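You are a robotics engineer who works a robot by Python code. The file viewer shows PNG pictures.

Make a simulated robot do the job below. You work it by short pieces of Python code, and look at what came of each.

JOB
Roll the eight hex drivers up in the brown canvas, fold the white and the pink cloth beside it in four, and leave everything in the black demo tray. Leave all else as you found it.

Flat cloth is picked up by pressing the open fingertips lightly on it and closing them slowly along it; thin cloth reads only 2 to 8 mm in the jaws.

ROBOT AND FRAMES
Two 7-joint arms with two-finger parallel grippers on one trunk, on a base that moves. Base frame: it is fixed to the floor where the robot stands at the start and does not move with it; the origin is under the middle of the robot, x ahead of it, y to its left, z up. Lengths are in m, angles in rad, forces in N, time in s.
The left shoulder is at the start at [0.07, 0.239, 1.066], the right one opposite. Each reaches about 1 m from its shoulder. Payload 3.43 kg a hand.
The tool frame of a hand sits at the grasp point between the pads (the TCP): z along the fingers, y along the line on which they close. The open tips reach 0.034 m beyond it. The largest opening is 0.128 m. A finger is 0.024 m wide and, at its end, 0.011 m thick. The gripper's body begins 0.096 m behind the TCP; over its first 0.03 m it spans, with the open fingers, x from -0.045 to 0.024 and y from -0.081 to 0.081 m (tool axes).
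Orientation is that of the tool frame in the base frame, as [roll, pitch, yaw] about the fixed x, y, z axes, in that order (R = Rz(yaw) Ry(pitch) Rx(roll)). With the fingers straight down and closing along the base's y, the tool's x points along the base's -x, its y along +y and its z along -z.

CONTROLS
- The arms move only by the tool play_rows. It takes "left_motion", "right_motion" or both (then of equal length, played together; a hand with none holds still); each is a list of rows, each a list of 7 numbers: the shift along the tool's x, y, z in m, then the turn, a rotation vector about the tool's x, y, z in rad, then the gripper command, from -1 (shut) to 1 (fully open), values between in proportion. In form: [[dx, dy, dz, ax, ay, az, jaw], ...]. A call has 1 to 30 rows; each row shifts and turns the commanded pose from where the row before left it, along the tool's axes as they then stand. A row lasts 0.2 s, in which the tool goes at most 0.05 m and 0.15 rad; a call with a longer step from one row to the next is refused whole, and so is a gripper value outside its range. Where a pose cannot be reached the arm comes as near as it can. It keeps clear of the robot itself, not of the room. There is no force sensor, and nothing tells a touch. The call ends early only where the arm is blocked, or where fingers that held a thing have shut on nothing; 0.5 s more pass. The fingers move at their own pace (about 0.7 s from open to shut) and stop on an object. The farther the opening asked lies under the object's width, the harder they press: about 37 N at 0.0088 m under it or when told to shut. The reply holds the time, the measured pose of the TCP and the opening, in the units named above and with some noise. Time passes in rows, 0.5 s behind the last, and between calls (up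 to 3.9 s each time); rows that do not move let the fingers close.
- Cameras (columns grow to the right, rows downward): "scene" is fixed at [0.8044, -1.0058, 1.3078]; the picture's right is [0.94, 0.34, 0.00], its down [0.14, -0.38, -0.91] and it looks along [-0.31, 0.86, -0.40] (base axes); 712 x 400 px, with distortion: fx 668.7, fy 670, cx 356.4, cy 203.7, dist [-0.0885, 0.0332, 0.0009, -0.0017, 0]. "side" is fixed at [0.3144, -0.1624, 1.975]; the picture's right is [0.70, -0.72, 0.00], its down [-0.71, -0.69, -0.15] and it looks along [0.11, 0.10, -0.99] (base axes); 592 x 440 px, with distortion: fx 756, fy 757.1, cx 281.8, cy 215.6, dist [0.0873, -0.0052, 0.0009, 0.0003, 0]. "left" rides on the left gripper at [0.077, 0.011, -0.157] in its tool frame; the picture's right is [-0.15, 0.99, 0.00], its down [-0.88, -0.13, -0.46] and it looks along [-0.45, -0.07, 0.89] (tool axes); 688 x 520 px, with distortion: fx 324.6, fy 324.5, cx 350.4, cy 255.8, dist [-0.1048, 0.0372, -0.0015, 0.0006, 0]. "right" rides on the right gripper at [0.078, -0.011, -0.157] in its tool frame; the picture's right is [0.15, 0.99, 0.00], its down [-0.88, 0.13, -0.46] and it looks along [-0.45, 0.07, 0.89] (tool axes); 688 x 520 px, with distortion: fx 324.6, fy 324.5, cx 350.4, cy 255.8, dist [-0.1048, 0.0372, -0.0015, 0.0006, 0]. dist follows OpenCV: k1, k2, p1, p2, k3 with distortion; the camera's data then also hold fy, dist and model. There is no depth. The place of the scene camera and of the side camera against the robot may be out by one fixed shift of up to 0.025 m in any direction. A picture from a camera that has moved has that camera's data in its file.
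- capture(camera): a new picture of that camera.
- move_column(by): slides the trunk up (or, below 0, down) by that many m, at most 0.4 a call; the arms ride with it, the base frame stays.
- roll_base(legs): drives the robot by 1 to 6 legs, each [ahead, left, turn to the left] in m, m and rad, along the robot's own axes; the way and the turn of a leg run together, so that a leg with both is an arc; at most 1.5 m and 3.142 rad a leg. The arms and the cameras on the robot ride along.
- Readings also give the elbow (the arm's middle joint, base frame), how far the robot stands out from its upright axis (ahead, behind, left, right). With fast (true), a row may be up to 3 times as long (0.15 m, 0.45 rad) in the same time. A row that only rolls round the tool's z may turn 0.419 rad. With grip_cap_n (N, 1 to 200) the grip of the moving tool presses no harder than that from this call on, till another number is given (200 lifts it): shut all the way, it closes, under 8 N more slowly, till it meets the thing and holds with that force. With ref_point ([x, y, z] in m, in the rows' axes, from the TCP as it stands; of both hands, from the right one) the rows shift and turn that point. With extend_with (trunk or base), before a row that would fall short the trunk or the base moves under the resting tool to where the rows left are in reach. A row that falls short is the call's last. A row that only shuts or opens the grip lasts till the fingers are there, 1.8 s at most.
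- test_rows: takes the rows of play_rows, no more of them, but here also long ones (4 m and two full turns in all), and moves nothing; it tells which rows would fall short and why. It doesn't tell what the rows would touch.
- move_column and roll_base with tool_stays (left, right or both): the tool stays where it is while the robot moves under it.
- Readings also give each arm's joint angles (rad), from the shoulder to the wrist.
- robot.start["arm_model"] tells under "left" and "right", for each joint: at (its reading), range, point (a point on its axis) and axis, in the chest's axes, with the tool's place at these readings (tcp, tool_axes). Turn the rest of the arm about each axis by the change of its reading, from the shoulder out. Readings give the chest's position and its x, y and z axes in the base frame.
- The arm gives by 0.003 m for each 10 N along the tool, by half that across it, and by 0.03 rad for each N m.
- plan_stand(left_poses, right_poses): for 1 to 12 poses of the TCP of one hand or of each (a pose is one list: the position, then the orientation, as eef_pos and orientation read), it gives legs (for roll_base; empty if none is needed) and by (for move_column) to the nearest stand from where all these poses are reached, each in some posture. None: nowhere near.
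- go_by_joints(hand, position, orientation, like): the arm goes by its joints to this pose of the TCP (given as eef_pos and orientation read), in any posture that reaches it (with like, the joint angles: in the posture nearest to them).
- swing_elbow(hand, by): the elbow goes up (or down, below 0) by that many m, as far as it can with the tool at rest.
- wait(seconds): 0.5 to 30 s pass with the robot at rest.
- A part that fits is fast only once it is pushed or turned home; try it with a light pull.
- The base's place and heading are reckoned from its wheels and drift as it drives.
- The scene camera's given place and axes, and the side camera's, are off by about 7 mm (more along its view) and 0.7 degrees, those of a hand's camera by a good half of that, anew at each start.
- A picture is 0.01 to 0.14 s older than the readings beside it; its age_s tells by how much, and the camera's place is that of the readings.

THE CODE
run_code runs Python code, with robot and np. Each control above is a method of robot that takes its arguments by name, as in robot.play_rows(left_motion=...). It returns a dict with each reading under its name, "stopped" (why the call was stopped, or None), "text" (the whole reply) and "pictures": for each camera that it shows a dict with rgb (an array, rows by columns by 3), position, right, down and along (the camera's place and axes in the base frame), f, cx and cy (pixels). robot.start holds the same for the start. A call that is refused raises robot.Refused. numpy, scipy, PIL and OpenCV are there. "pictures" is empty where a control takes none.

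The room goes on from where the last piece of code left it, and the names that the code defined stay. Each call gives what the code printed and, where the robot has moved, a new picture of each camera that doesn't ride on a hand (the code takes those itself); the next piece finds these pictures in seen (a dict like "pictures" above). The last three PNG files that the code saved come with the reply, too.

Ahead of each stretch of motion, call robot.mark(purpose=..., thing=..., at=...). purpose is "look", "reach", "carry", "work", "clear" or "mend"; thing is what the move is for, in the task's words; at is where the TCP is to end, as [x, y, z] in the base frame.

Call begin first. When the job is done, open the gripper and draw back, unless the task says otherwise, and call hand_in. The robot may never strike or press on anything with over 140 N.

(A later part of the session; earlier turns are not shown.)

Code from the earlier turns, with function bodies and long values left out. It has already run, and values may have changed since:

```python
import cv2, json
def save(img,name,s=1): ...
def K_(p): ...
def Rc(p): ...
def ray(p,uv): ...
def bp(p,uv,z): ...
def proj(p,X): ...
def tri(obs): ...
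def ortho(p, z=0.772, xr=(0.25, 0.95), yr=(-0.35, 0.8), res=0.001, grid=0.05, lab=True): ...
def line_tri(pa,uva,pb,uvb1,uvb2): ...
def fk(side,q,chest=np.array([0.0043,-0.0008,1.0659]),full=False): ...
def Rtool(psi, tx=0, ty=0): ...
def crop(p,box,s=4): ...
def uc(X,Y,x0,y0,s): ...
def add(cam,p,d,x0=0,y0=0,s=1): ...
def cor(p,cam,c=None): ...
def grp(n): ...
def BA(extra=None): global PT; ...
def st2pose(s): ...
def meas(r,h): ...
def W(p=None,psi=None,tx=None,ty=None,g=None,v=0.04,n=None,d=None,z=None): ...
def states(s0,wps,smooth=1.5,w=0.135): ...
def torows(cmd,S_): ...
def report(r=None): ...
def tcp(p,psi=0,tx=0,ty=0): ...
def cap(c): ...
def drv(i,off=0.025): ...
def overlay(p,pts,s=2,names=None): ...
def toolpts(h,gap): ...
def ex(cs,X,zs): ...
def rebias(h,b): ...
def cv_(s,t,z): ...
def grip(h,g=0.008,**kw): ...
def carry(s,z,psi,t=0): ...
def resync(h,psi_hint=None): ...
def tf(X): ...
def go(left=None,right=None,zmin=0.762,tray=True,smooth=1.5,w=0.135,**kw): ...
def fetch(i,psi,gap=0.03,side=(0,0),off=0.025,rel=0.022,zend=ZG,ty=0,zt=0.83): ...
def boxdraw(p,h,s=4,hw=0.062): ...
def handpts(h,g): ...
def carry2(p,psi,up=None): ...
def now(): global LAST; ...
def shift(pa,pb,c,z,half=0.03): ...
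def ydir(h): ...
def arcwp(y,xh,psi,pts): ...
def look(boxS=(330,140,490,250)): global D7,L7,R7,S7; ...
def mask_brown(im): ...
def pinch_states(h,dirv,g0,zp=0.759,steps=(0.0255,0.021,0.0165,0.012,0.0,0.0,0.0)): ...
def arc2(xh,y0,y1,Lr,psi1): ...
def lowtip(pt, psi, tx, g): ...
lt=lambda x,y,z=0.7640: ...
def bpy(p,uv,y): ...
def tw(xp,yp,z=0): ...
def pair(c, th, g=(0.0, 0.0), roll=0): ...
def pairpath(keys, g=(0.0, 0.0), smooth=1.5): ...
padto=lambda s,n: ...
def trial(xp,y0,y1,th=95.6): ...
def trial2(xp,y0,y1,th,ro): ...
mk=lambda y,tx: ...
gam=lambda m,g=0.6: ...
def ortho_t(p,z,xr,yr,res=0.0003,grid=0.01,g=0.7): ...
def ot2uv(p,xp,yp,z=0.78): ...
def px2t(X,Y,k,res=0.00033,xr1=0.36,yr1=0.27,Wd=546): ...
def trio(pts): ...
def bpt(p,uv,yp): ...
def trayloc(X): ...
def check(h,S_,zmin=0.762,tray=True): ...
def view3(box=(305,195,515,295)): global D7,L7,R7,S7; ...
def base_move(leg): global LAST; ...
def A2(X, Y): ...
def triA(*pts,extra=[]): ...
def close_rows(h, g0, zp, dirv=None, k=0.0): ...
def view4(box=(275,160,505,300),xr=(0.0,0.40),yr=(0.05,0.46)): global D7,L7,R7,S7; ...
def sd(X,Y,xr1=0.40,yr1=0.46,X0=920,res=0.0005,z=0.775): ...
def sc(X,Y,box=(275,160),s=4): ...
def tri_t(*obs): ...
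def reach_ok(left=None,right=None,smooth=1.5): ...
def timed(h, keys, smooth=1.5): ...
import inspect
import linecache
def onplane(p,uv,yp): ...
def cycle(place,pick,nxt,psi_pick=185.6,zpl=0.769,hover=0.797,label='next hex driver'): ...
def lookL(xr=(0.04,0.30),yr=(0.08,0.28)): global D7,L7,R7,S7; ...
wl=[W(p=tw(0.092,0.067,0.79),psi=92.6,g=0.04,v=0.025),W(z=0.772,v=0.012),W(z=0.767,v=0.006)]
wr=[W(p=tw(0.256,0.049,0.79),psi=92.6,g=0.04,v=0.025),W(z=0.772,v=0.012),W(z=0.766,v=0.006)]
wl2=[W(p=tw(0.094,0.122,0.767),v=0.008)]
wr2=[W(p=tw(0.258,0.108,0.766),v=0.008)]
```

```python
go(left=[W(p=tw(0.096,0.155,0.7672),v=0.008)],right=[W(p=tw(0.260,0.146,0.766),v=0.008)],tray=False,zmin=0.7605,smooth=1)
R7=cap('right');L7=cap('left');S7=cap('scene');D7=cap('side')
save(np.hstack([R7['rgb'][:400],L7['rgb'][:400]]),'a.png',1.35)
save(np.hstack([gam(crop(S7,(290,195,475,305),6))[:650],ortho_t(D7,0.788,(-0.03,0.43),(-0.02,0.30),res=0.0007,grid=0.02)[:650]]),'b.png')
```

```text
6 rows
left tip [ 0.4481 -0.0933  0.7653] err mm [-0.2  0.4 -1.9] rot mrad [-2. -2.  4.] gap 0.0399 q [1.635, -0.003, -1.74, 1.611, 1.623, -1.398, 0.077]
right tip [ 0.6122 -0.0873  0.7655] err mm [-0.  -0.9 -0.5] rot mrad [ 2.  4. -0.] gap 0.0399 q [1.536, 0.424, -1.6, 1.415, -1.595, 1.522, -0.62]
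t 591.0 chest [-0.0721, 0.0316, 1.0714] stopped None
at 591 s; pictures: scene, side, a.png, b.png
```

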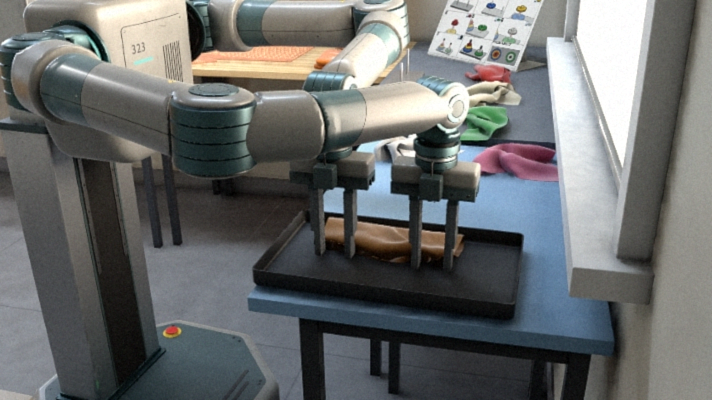

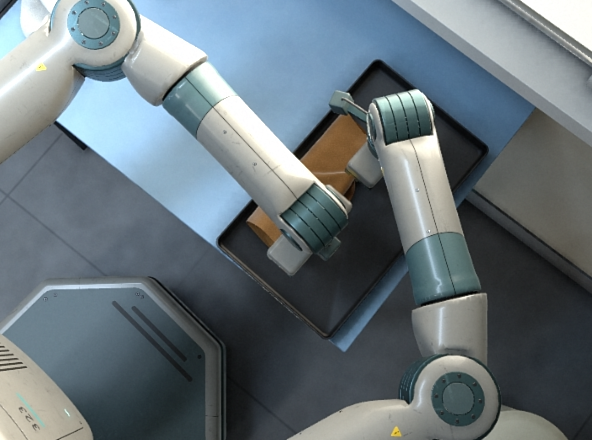

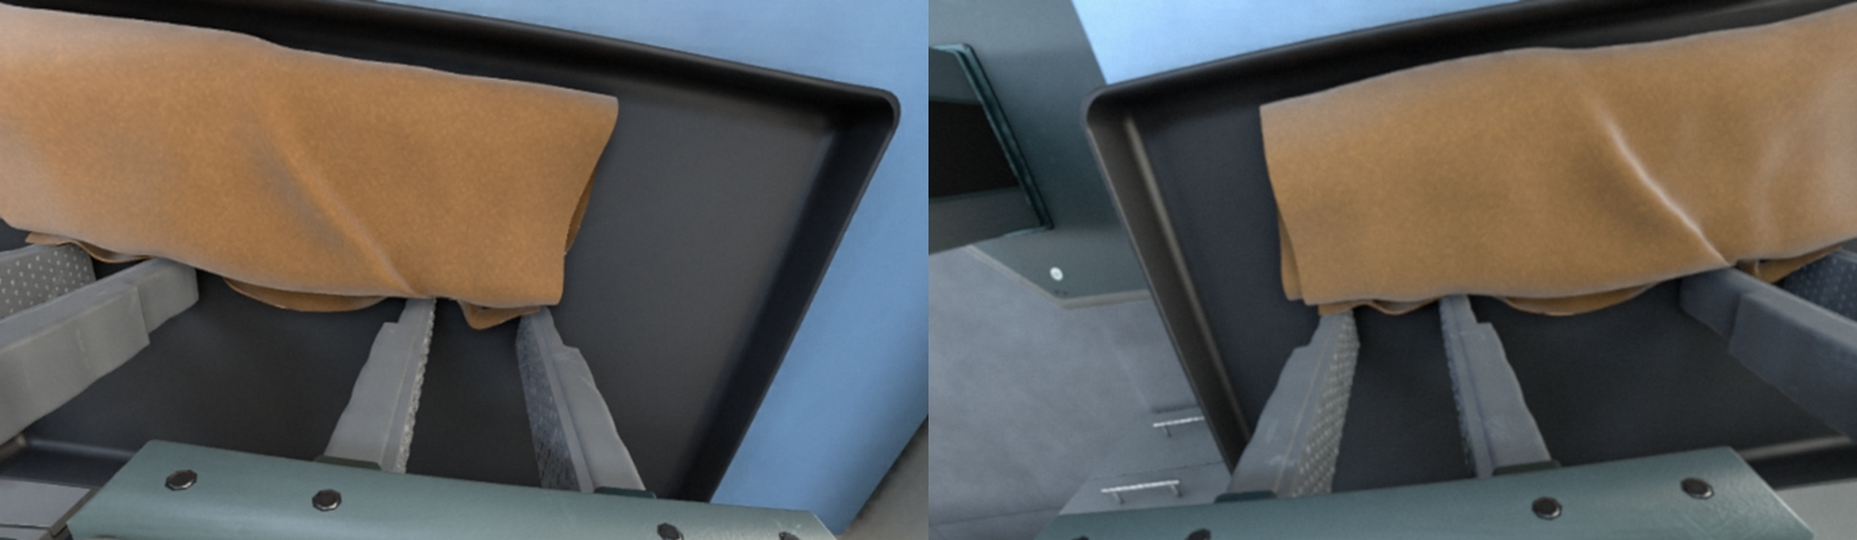

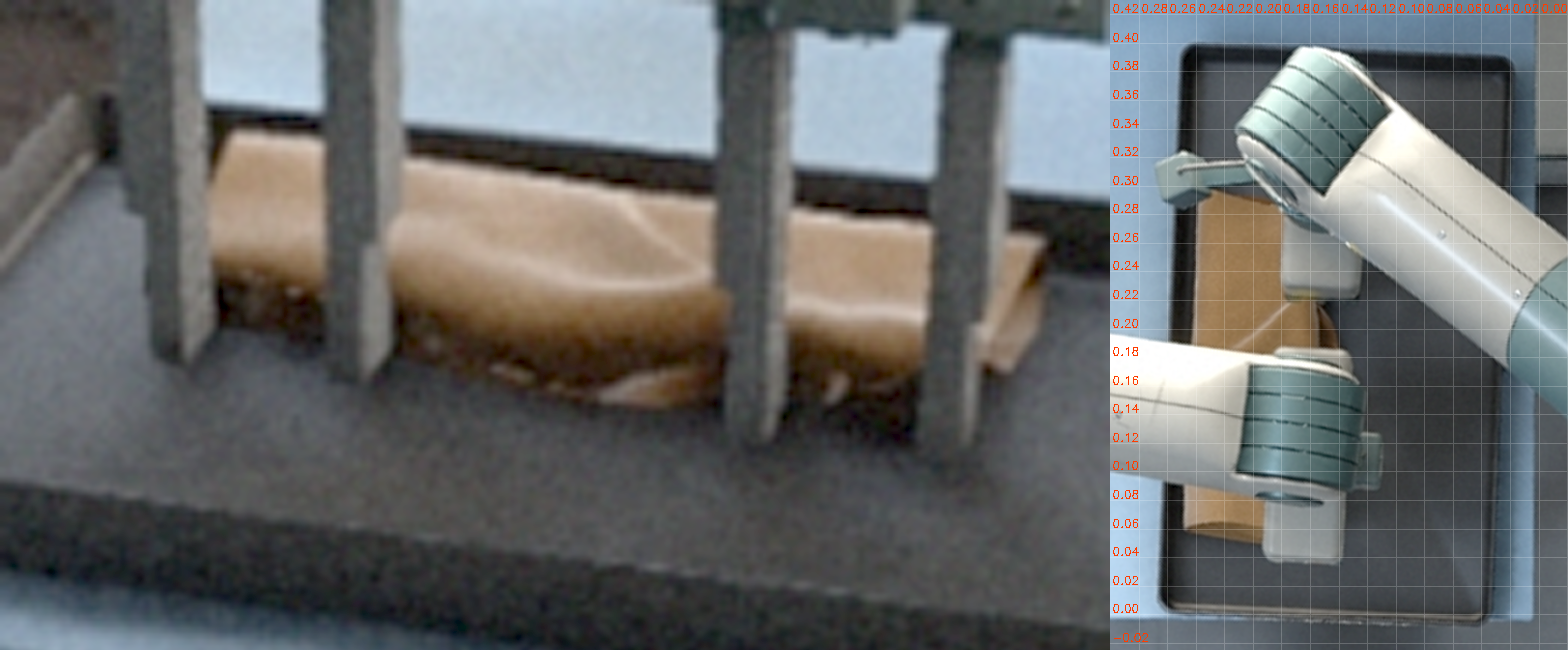

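```python
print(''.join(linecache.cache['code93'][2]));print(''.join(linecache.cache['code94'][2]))
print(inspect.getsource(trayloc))
S0=cor(robot.start['pictures']['side'],'side') if 'side' in robot.start['pictures'] else None
a=ortho_t(D7,0.788,(-0.03,0.45),(-0.02,0.30),res=0.0005,grid=0.02)
b=ortho_t(S0,0.788,(-0.03,0.45),(-0.02,0.30),res=0.0005,grid=0.02)
save(np.hstack([a,b]),'a.png')
```

```text
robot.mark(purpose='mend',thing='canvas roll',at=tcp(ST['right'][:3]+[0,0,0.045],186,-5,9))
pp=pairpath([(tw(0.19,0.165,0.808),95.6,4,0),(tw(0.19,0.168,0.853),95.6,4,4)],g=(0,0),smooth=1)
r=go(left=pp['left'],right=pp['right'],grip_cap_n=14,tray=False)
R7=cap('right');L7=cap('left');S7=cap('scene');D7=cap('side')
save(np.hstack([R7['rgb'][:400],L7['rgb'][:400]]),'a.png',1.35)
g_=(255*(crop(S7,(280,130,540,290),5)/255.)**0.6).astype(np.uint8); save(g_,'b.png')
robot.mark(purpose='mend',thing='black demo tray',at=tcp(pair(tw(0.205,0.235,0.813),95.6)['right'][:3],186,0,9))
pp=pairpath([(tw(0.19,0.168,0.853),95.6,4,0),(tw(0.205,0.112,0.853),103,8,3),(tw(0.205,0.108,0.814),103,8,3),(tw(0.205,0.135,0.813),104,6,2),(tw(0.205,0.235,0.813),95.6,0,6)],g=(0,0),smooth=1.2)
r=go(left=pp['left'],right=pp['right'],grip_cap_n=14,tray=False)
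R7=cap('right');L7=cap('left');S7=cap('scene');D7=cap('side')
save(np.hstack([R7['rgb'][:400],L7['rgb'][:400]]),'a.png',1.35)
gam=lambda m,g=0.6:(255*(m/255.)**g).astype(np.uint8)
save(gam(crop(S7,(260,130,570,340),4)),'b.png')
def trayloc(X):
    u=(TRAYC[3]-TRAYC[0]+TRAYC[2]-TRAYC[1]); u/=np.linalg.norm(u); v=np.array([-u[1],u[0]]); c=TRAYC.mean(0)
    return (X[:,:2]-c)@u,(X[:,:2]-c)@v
at 591 s; pictures: a.png
```

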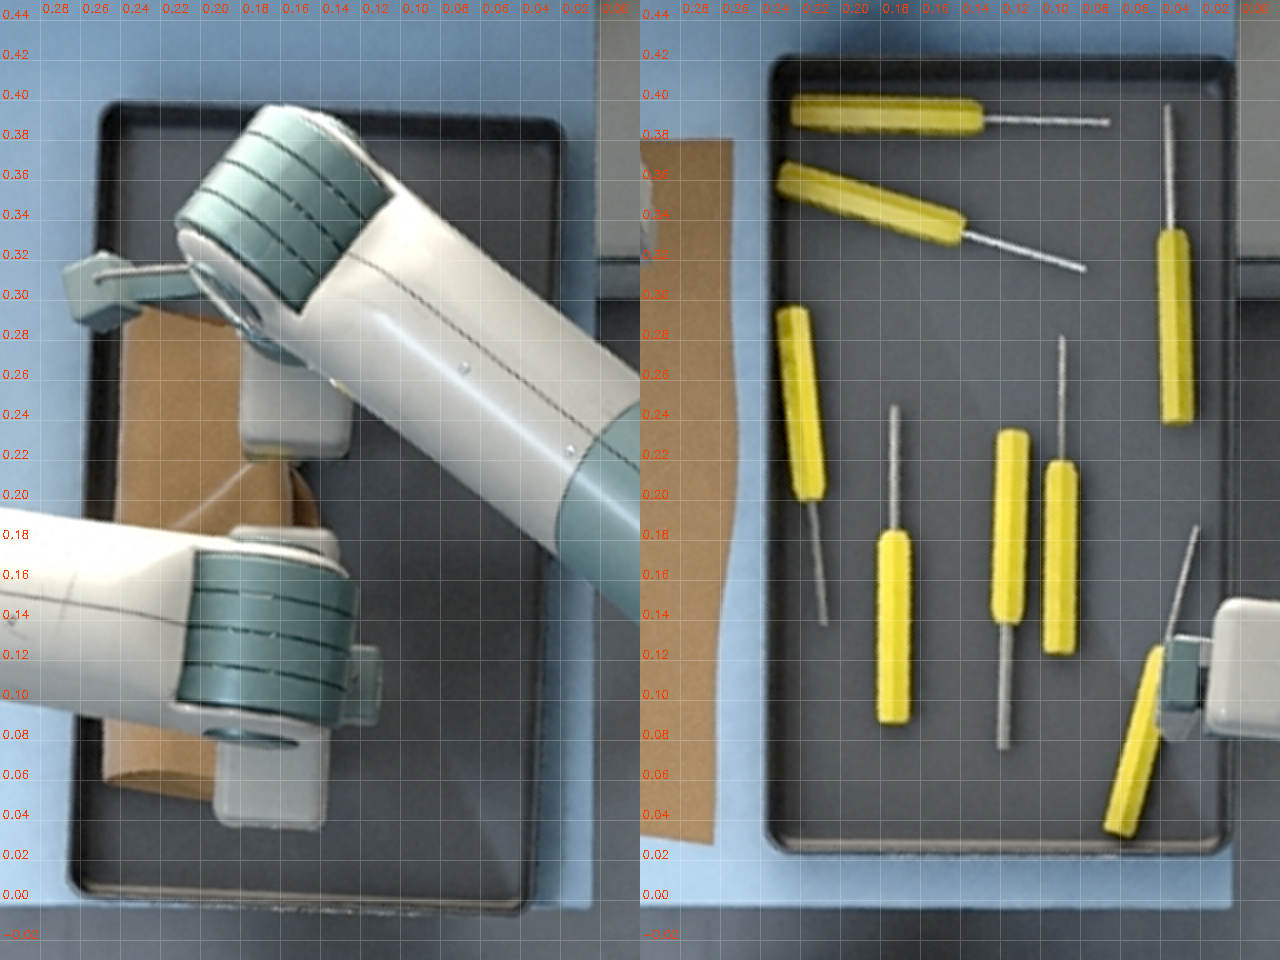

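```python
wl=[W(p=tw(0.095,0.143,0.768),v=0.008),W(p=tw(0.095,0.14,0.815),v=0.022),W(p=tw(0.11,0.20,0.86),v=0.045),W(p=tw(0.20,0.56,0.90),psi=96,g=0.03,v=0.048)]
wr=[W(p=tw(0.2595,0.133,0.767),v=0.008),W(p=tw(0.258,0.12,0.81),v=0.022),W(p=tw(0.24,0.09,0.825),psi=75,n=3),W(p=tw(0.191,0.027,0.815),psi=3.2,g=0.024,v=0.03),W(z=0.80,v=0.015)]
if reach_ok(wl,wr):
    robot.mark(purpose='mend',thing='black demo tray',at=tcp(tw(0.191,0.0262,0.772),3.2))
    go(left=wl,right=wr,tray=False,zmin=0.7605,smooth=1.2)
    R7=cap('right');L7=cap('left');S7=cap('scene');D7=cap('side')
    save(np.hstack([R7['rgb'][:400],L7['rgb'][:400]]),'a.png',1.35)
    save(np.hstack([gam(crop(S7,(290,195,475,305),6))[:650],ortho_t(R7,0.788,(0.17,0.33),(-0.02,0.10),res=0.000246,grid=0.01)[:650]]),'b.png')
```

```text
19 rows
left tip [0.5115 0.3201 0.8972] err mm [-0.7  0.7 -2.8] rot mrad [-5.  0. -4.] gap 0.0307 q [1.806, 0.859, -1.646, 1.82, 1.745, -1.627, -0.515]
right tip [ 0.5552 -0.2118  0.7998] err mm [-0.2 -0.1 -0.2] rot mrad [-0. -2. -2.] gap 0.0257 q [1.59, 0.745, -1.606, 1.707, -1.564, 1.545, 0.913]
t 596.0 chest [-0.0727, 0.0329, 1.0742] stopped None
at 596 s; pictures: scene, side, a.png, b.png
```

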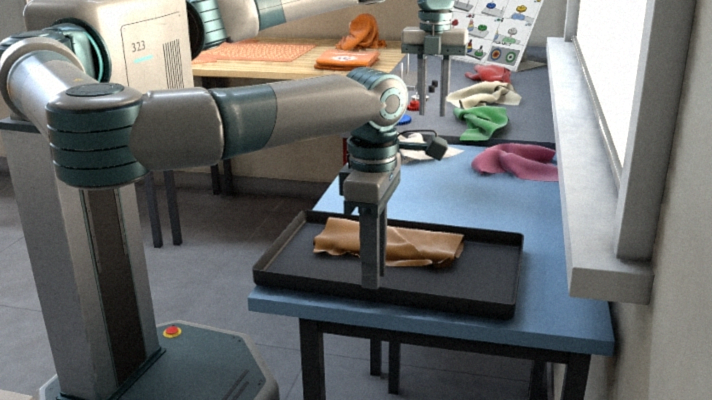

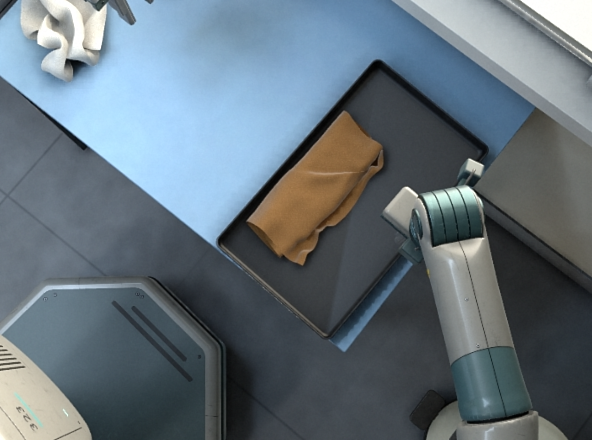

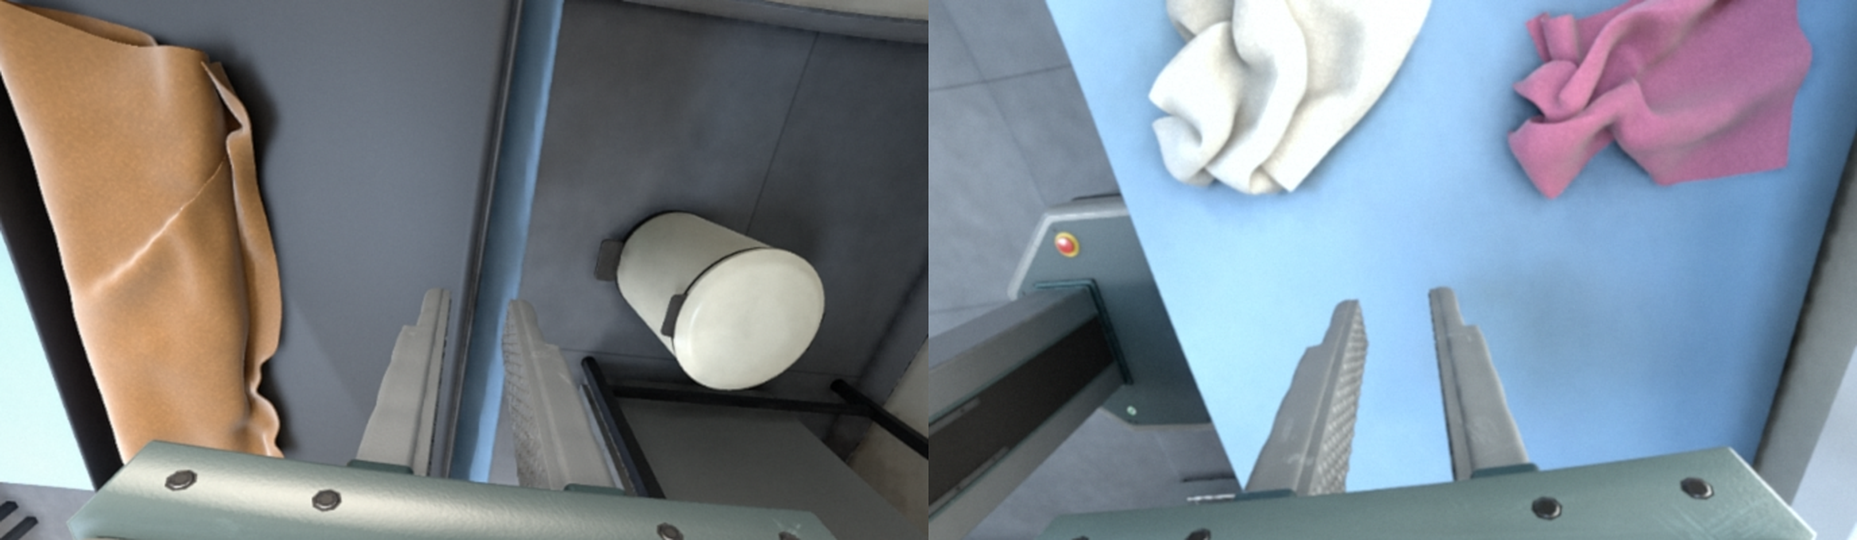

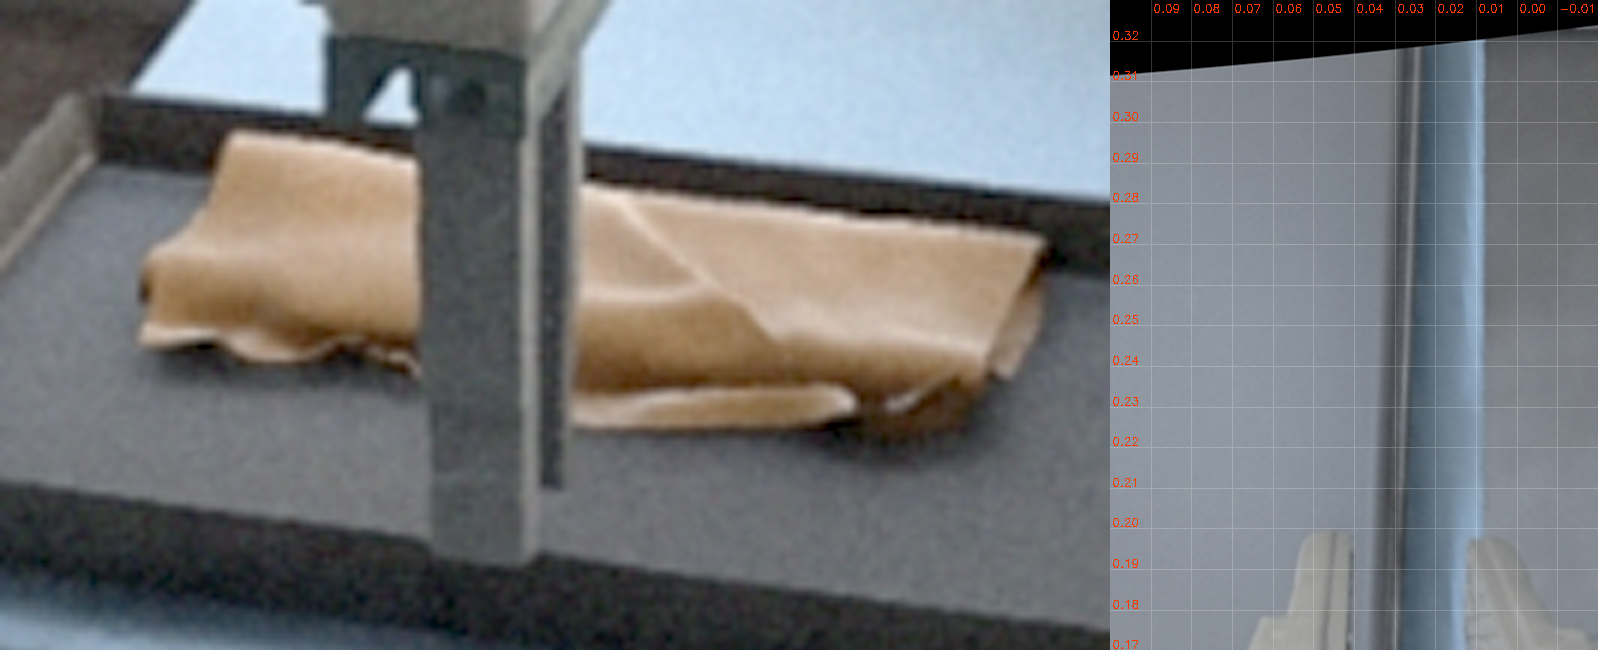

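```python
w1=[W(p=tw(0.191,0.029,0.785),v=0.012),W(z=0.773,v=0.008)]
if reach_ok(right=w1+[W(p=tw(0.2215,0.012,0.773),psi=5.6)]):
    go(right=w1,tray=False,smooth=1,quiet=True)
    go(right=[W(d=[0,0,0.0004],g=0.012,n=2),W(d=[0,0,0.0004],g=0.0,n=1)],tray=False,smooth=0)
    go(right=[W(p=tw(0.2215,0.012,0.7738),psi=5.6,v=0.007)],tray=False,smooth=1.5)
    D7=cap('side');S7=cap('scene')
    a=ortho_t(D7,0.788,(-0.03,0.45),(-0.02,0.30),res=0.0006,grid=0.02)
    b=ortho_t(S0,0.788,(-0.03,0.45),(-0.02,0.30),res=0.0006,grid=0.02)
    save(np.hstack([a,b]),'a.png')
```

```text
3 rows
left tip [0.5116 0.3199 0.8971] err mm [-0.6  0.5 -2.9] rot mrad [-5.  0. -6.] gap 0.0307 q [1.817, 0.857, -1.641, 1.815, 1.754, -1.637, -0.515]
right tip [ 0.5557 -0.21    0.7728] err mm [ 0.6 -0.3 -1. ] rot mrad [1. 0. 2.] gap 0.0026 q [1.56, 0.738, -1.613, 1.703, -1.588, 1.52, 0.913]
t 599.0 chest [-0.0724, 0.0328, 1.0669] stopped None
7 rows
left tip [0.5115 0.32   0.8971] err mm [-0.7  0.6 -2.9] rot mrad [-5.  0. -6.] gap 0.0307 q [1.817, 0.857, -1.641, 1.815, 1.754, -1.637, -0.515]
right tip [ 0.5868 -0.224   0.7737] err mm [-0.2 -0.3 -0.1] rot mrad [-2.  3.  3.] gap 0.0026 q [1.559, 0.712, -1.607, 1.576, -1.581, 1.527, 0.768]
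t 601.0 chest [-0.0724, 0.0329, 1.0669] stopped None
at 601 s; pictures: scene, side, a.png
```

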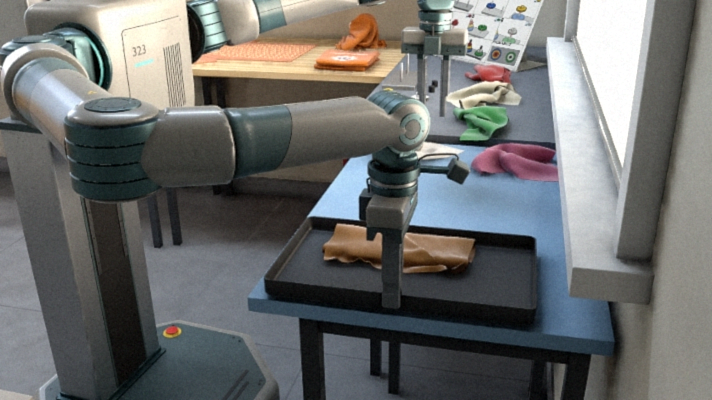

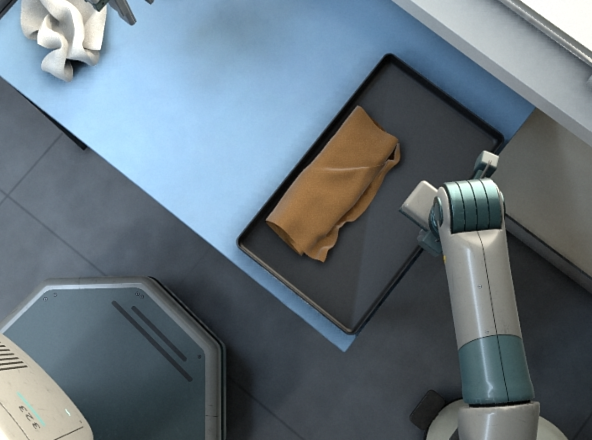

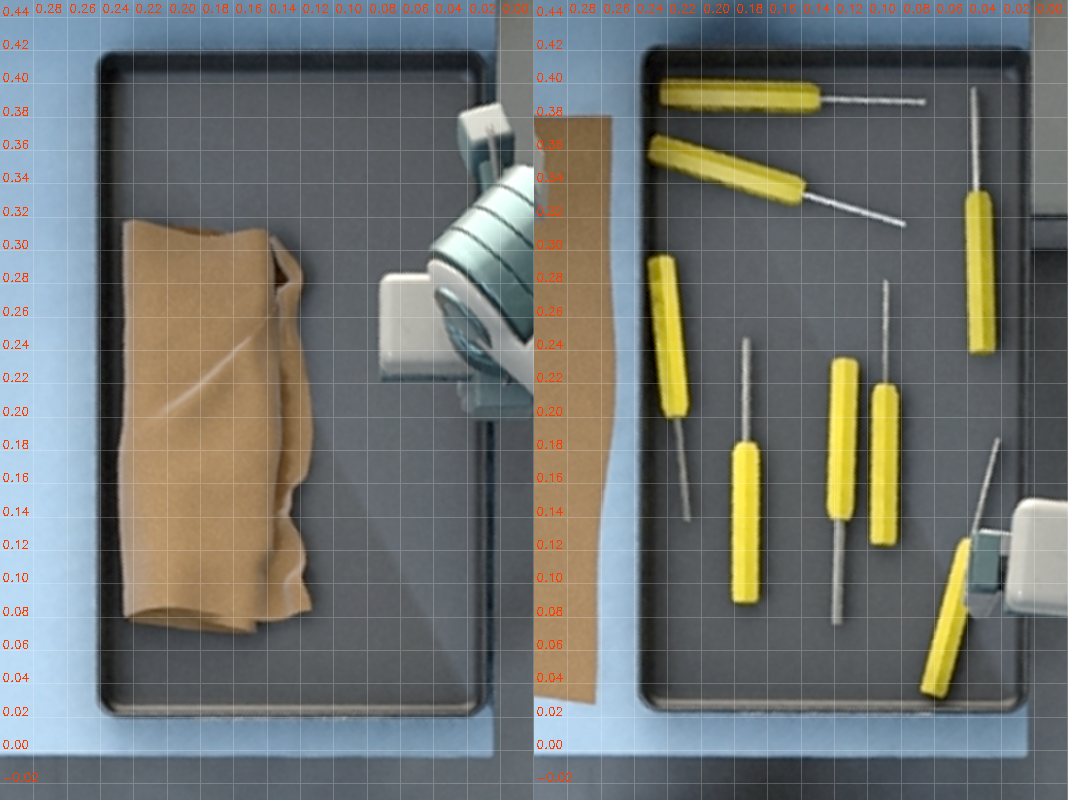

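```python
TRAYC=np.array([[0.021,0.242],[0.021,0.008],[0.42,0.008],[0.42,0.242]])
L7=cap('left');LA=L7
save(crop(L7,(130,0,688,200),3),'a.png')
save(np.hstack([gam(crop(S7,(360,110,570,200),6),0.9)[:540],crop(D7,(0,0,130,90),6)]),'b.png')
save(ortho_t(L7,0.765,(0.0,0.50),(0.55,0.85),res=0.0005,grid=0.02,g=1.0),'c.png')
```

```text
at 601 s; pictures: a.png, c.png
```

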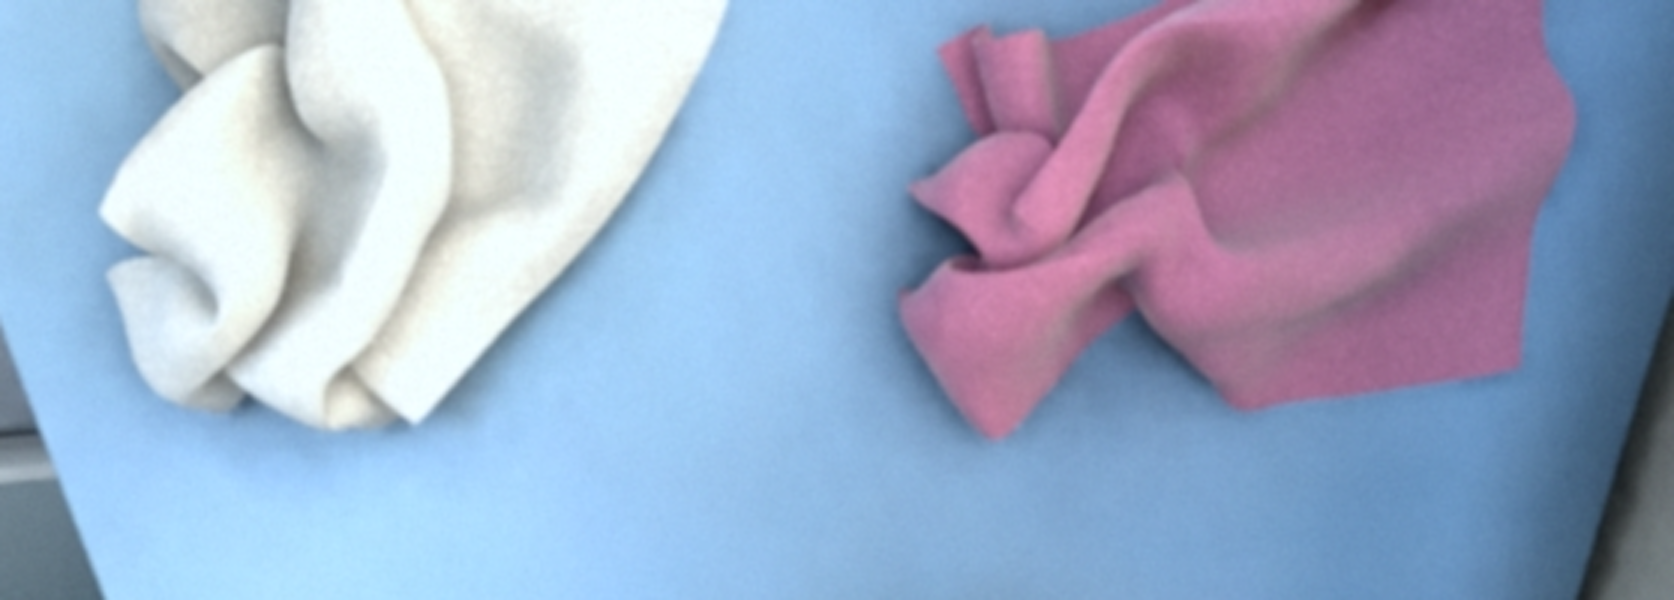

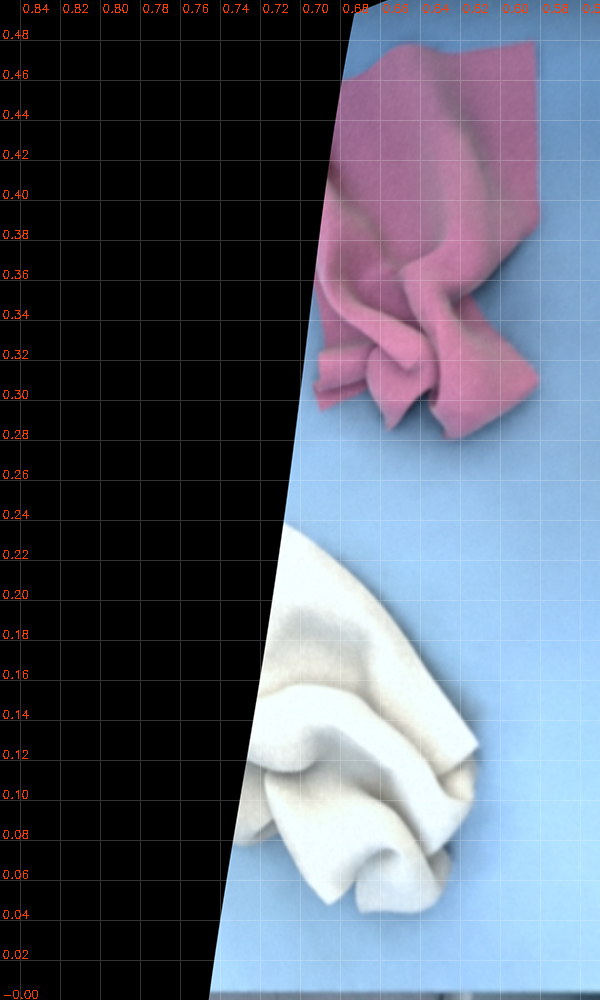

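```python
robot.mark(purpose='clear',thing='black demo tray',at=tcp(tw(0.21,0.10,0.87),40))
go(right=[W(d=[0,0,0.0005],g=0.02,n=2),W(z=0.81,v=0.02),W(p=tw(0.215,0.05,0.855),psi=20,g=0.025,v=0.04),W(p=tw(0.18,0.24,0.87),psi=75,v=0.048)],tray=False,smooth=1.2)
robot.mark(purpose='reach',thing='white cloth',at=tcp(tw(0.145,0.63,0.76),140))
base_move([0,0.155,0])
R7=cap('right');L7=cap('left');S7=cap('scene');D7=cap('side');LB=L7
save(L7['rgb'][:420],'a.png',2.2)
save(np.hstack([ortho_t(L7,0.765,(0.0,0.50),(0.55,0.85),res=0.0005,grid=0.02,g=1.0),ortho_t(LA,0.765,(0.0,0.50),(0.55,0.85),res=0.0005,grid=0.02,g=1.0)]),'b.png')
```

```text
14 rows
left tip [0.5115 0.3208 0.8968] err mm [-0.7  1.4 -3.2] rot mrad [-7. -0. -4.] gap 0.0307 q [1.817, 0.857, -1.641, 1.815, 1.756, -1.639, -0.515]
right tip [ 0.5244 -0.0009  0.8691] err mm [ 1.  -0.  -0.9] rot mrad [-4.  3. -2.] gap 0.0244 q [1.676, 0.344, -1.517, 1.655, -1.468, 1.655, 0.016]
t 605.5 chest [-0.0725, 0.0338, 1.0663] stopped None
left [ 0.5097  0.4752  0.8965 95.9701 -0.4084  0.049   0.03  ]
right [ 0.5237  0.1535  0.869  75.1717 -0.3644  0.1909  0.025 ]
[-0.0792, 0.1835, 0.012] None
at 607 s; pictures: scene, side, a.png, b.png
```

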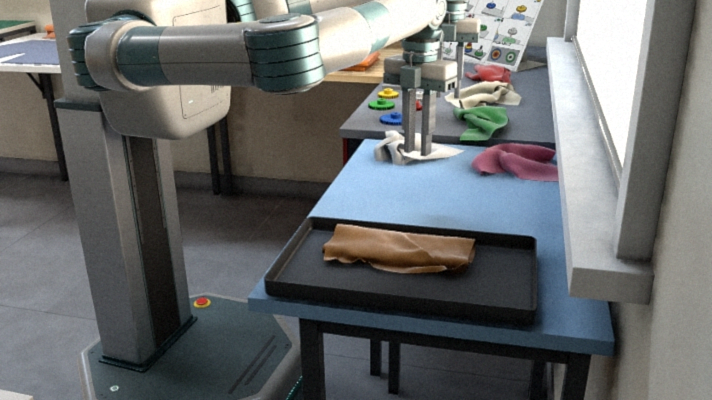

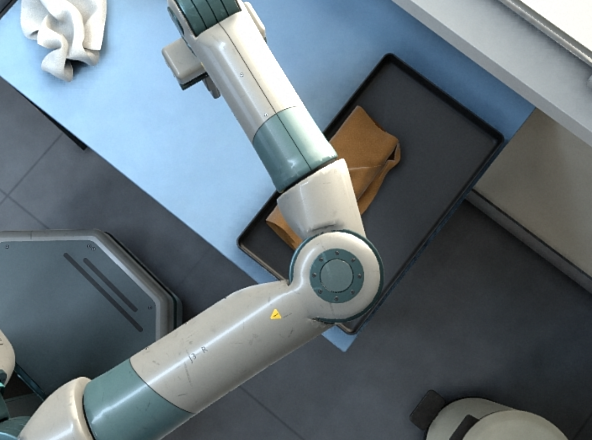

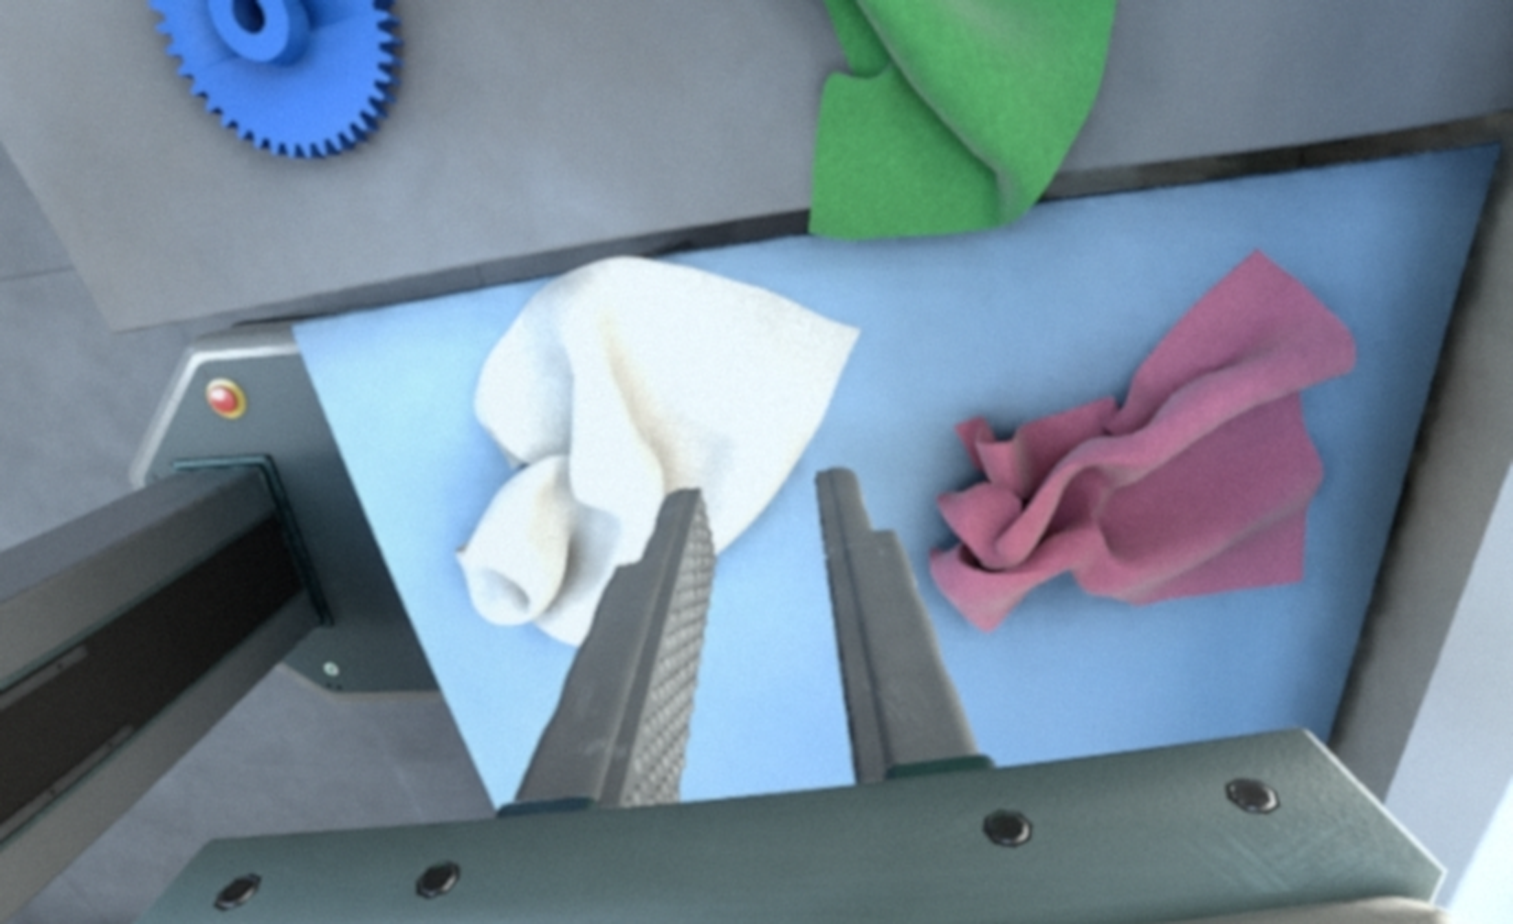

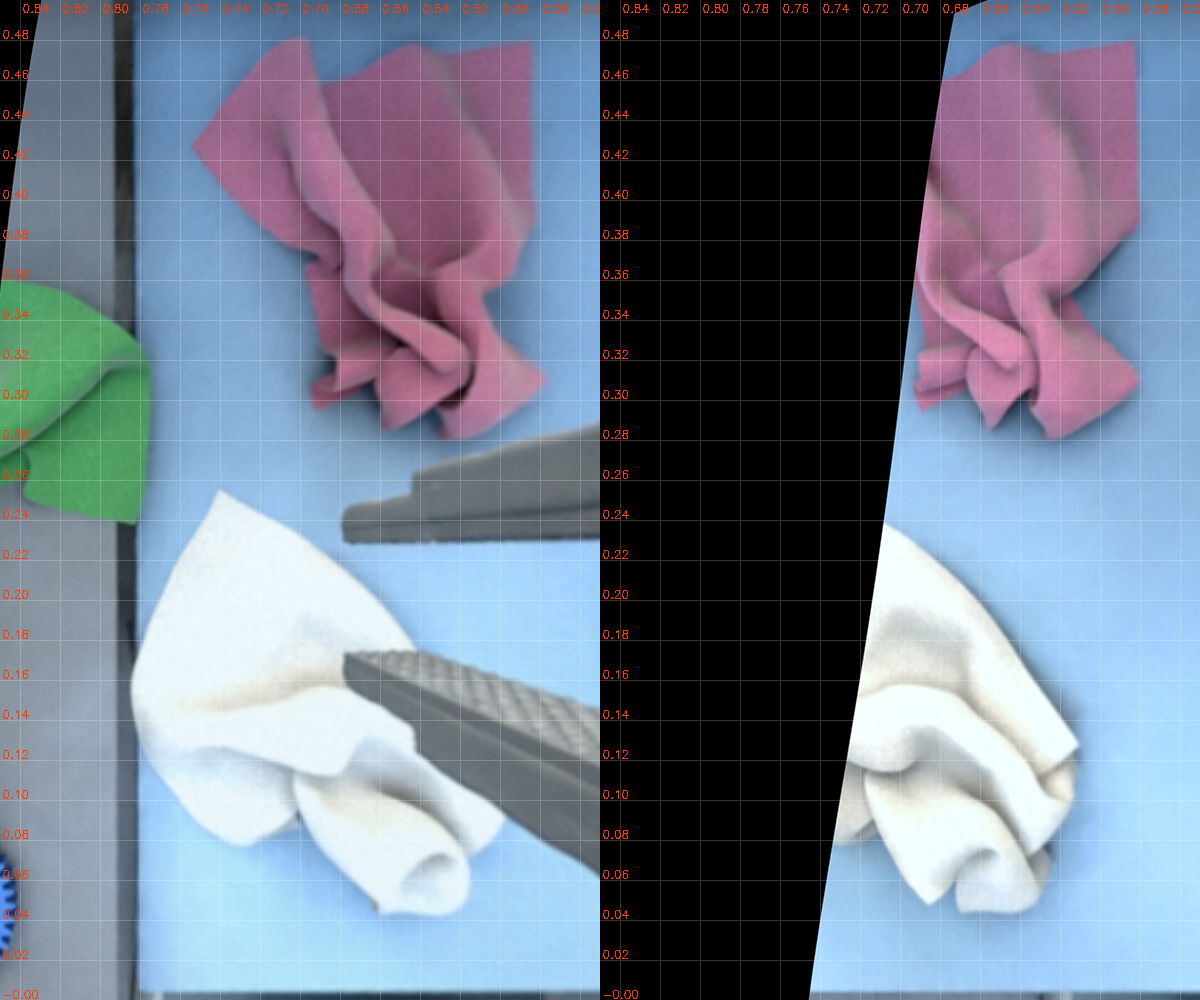

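```python
print('C1',tf(bp(LB,((858+.5)/2.2-.5,(329+.5)/2.2-.5),0.761)))
save(np.hstack([crop(D7,(10,0,130,90),7),crop(LA,(150,30,310,150),5)[:600].repeat(1,0) if False else np.pad(crop(LA,(150,30,310,150),5),((0,30),(0,0),(0,0)))]),'a.png')
save(np.hstack([crop(S7,(365,120,475,175),9)[:495],crop(R7,(200,0,420,165),3)]),'b.png')
```

```text
C1 [0.2548 0.7405 0.761 ]
at 607 s; pictures: a.png, b.png
```

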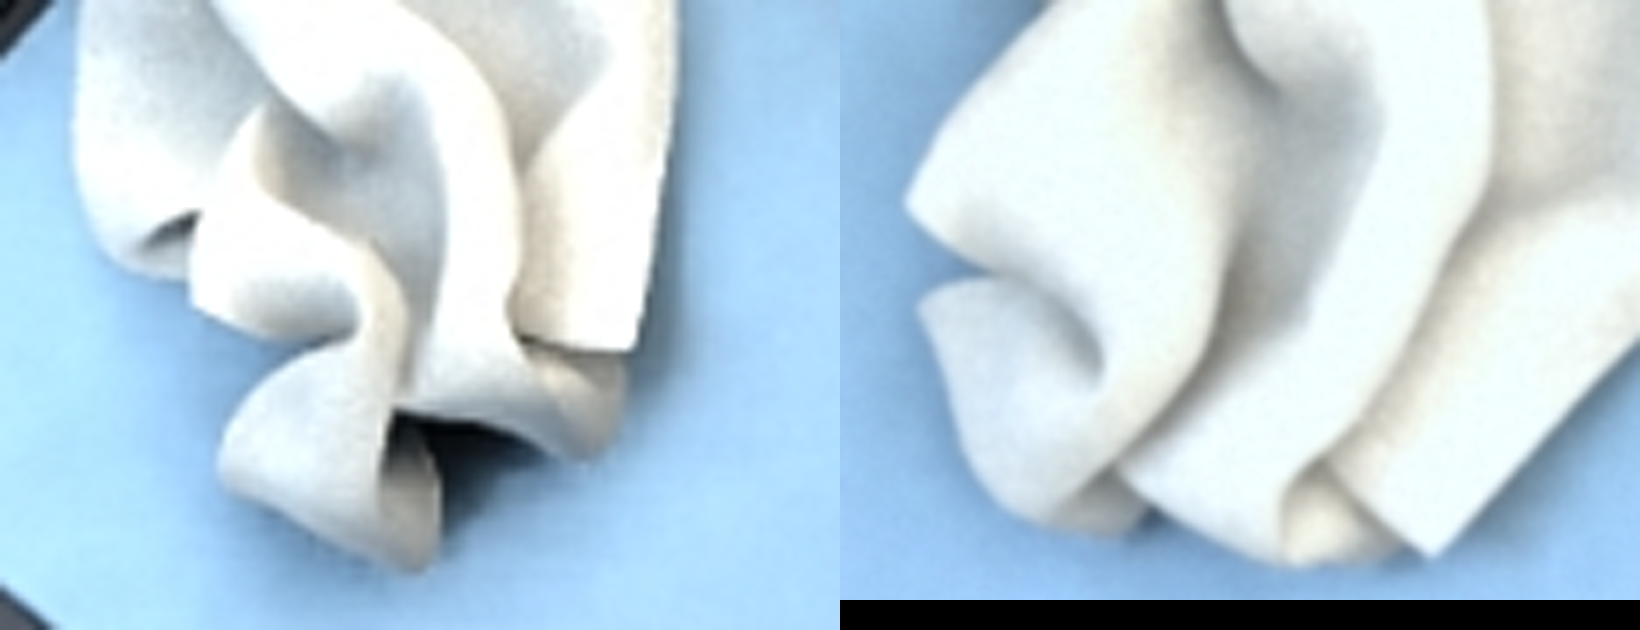

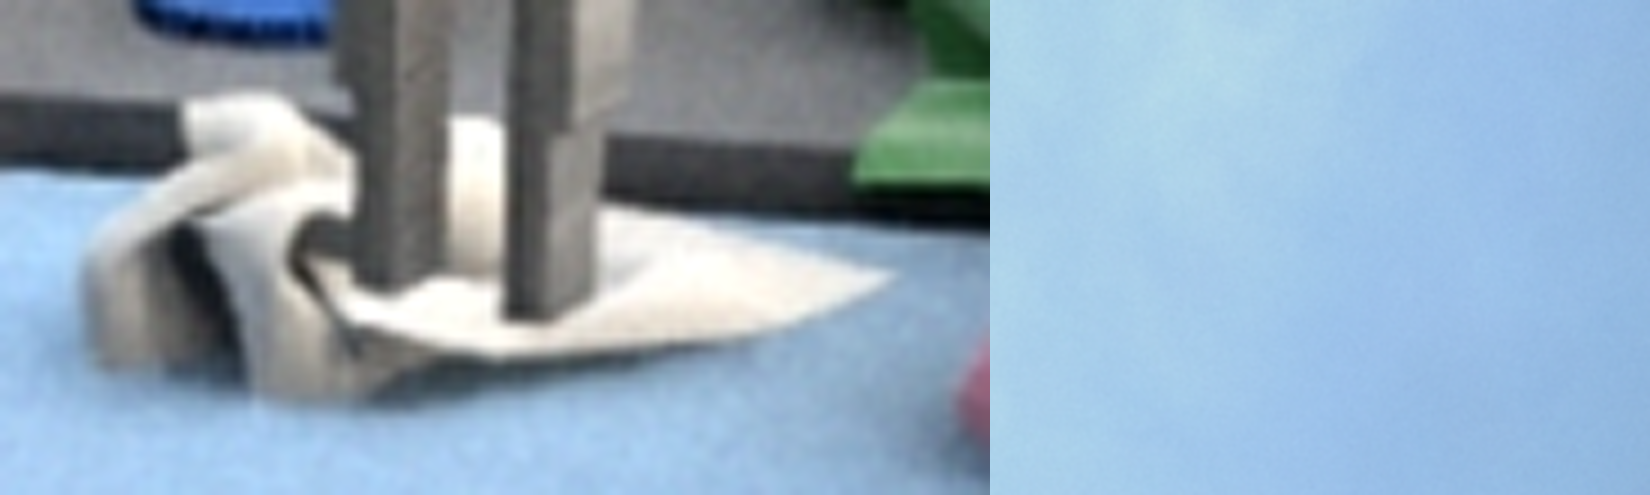

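```python
print(tri_t((D7,uc(634,349,10,0,7)),(LA,uc(1435-840,556,150,30,5)),(S7,uc(345,315,365,120,9))))
print(tri_t((D7,uc(634,349,10,0,7)),(LA,uc(1435-840,556,150,30,5))))
print(tri_t((LB,((858+.5)/2.2-.5,(329+.5)/2.2-.5)),(S7,uc(897,272,365,120,9))))
print('green corner',tri_t((LB,((810+.5)/2.2-.5,(232+.5)/2.2-.5)),(S7,uc(853,183,365,120,9))))
save(crop(seen['scene'] if False else cor(robot.start['pictures']['scene'],'scene'),(365,115,575,190),8),'a.png')
```

```text
(array([0.1316, 0.6111, 0.7823]), [(np.float64(-1.1), np.float64(-0.2)), (np.float64(-1.2), np.float64(1.9)), (np.float64(1.0), np.float64(0.5))])
(array([0.1325, 0.6118, 0.7781]), [(np.float64(-0.4), np.float64(0.1)), (np.float64(0.6), np.float64(0.3))])
(array([0.2562, 0.7404, 0.7598]), [(np.float64(1.3), np.float64(-0.3)), (np.float64(-0.5), np.float64(0.0))])
green corner (array([0.2397, 0.7831, 0.7698]), [(np.float64(1.6), np.float64(-0.4)), (np.float64(-0.6), np.float64(-0.0))])
at 607 s; pictures: a.png
```

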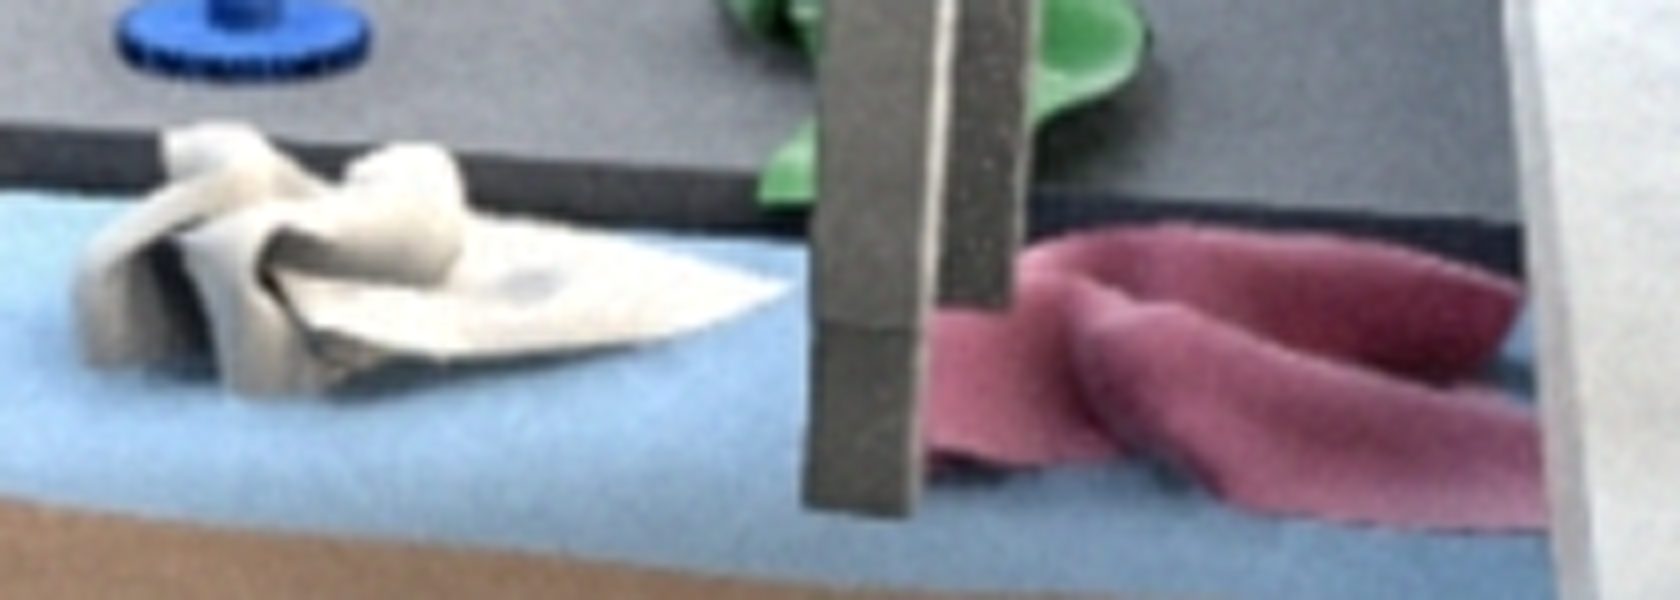

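```python
SS0=cor(robot.start['pictures']['scene'],'scene')
for X,Y in[(440,360),(310,325)]:
    print(tri_t((D7,uc(634,349,10,0,7)),(LA,uc(1435-840,556,150,30,5)),(SS0,uc(X,Y,365,115,8))))
print(tri_t((D7,uc(522,340,10,0,7)),(LA,uc(1325-840,460,150,30,5))))
im=crop(SS0,(365,125,475,175),12)
for z in(0.762,0.77,0.78,0.79):
    X=bp(LA,uc(1435-840,556,150,30,5),z); u,v=proj(SS0,X); cv2.circle(im,(int((u-365+.5)*12),int((v-125+.5)*12)),4,(255,0,0),-1); print(z,tf(X))
save(im,'a.png')
```

```text
(array([0.1442, 0.6143, 0.7739]), [(np.float64(3.7), np.float64(-5.3)), (np.float64(13.4), np.float64(-5.1)), (np.float64(-10.1), np.float64(-1.1))])
(array([0.1319, 0.6113, 0.7811]), [(np.float64(-0.9), np.float64(-0.2)), (np.float64(-0.6), np.float64(1.4)), (np.float64(0.6), np.float64(0.3))])
(array([0.1178, 0.6314, 0.7817]), [(np.float64(-0.2), np.float64(0.0)), (np.float64(0.4), np.float64(0.2))])
0.762 [0.1277 0.6106 0.762 ]
0.77 [0.1299 0.6114 0.77  ]
0.78 [0.1325 0.6123 0.78  ]
0.79 [0.1352 0.6133 0.79  ]
at 607 s; pictures: a.png
```

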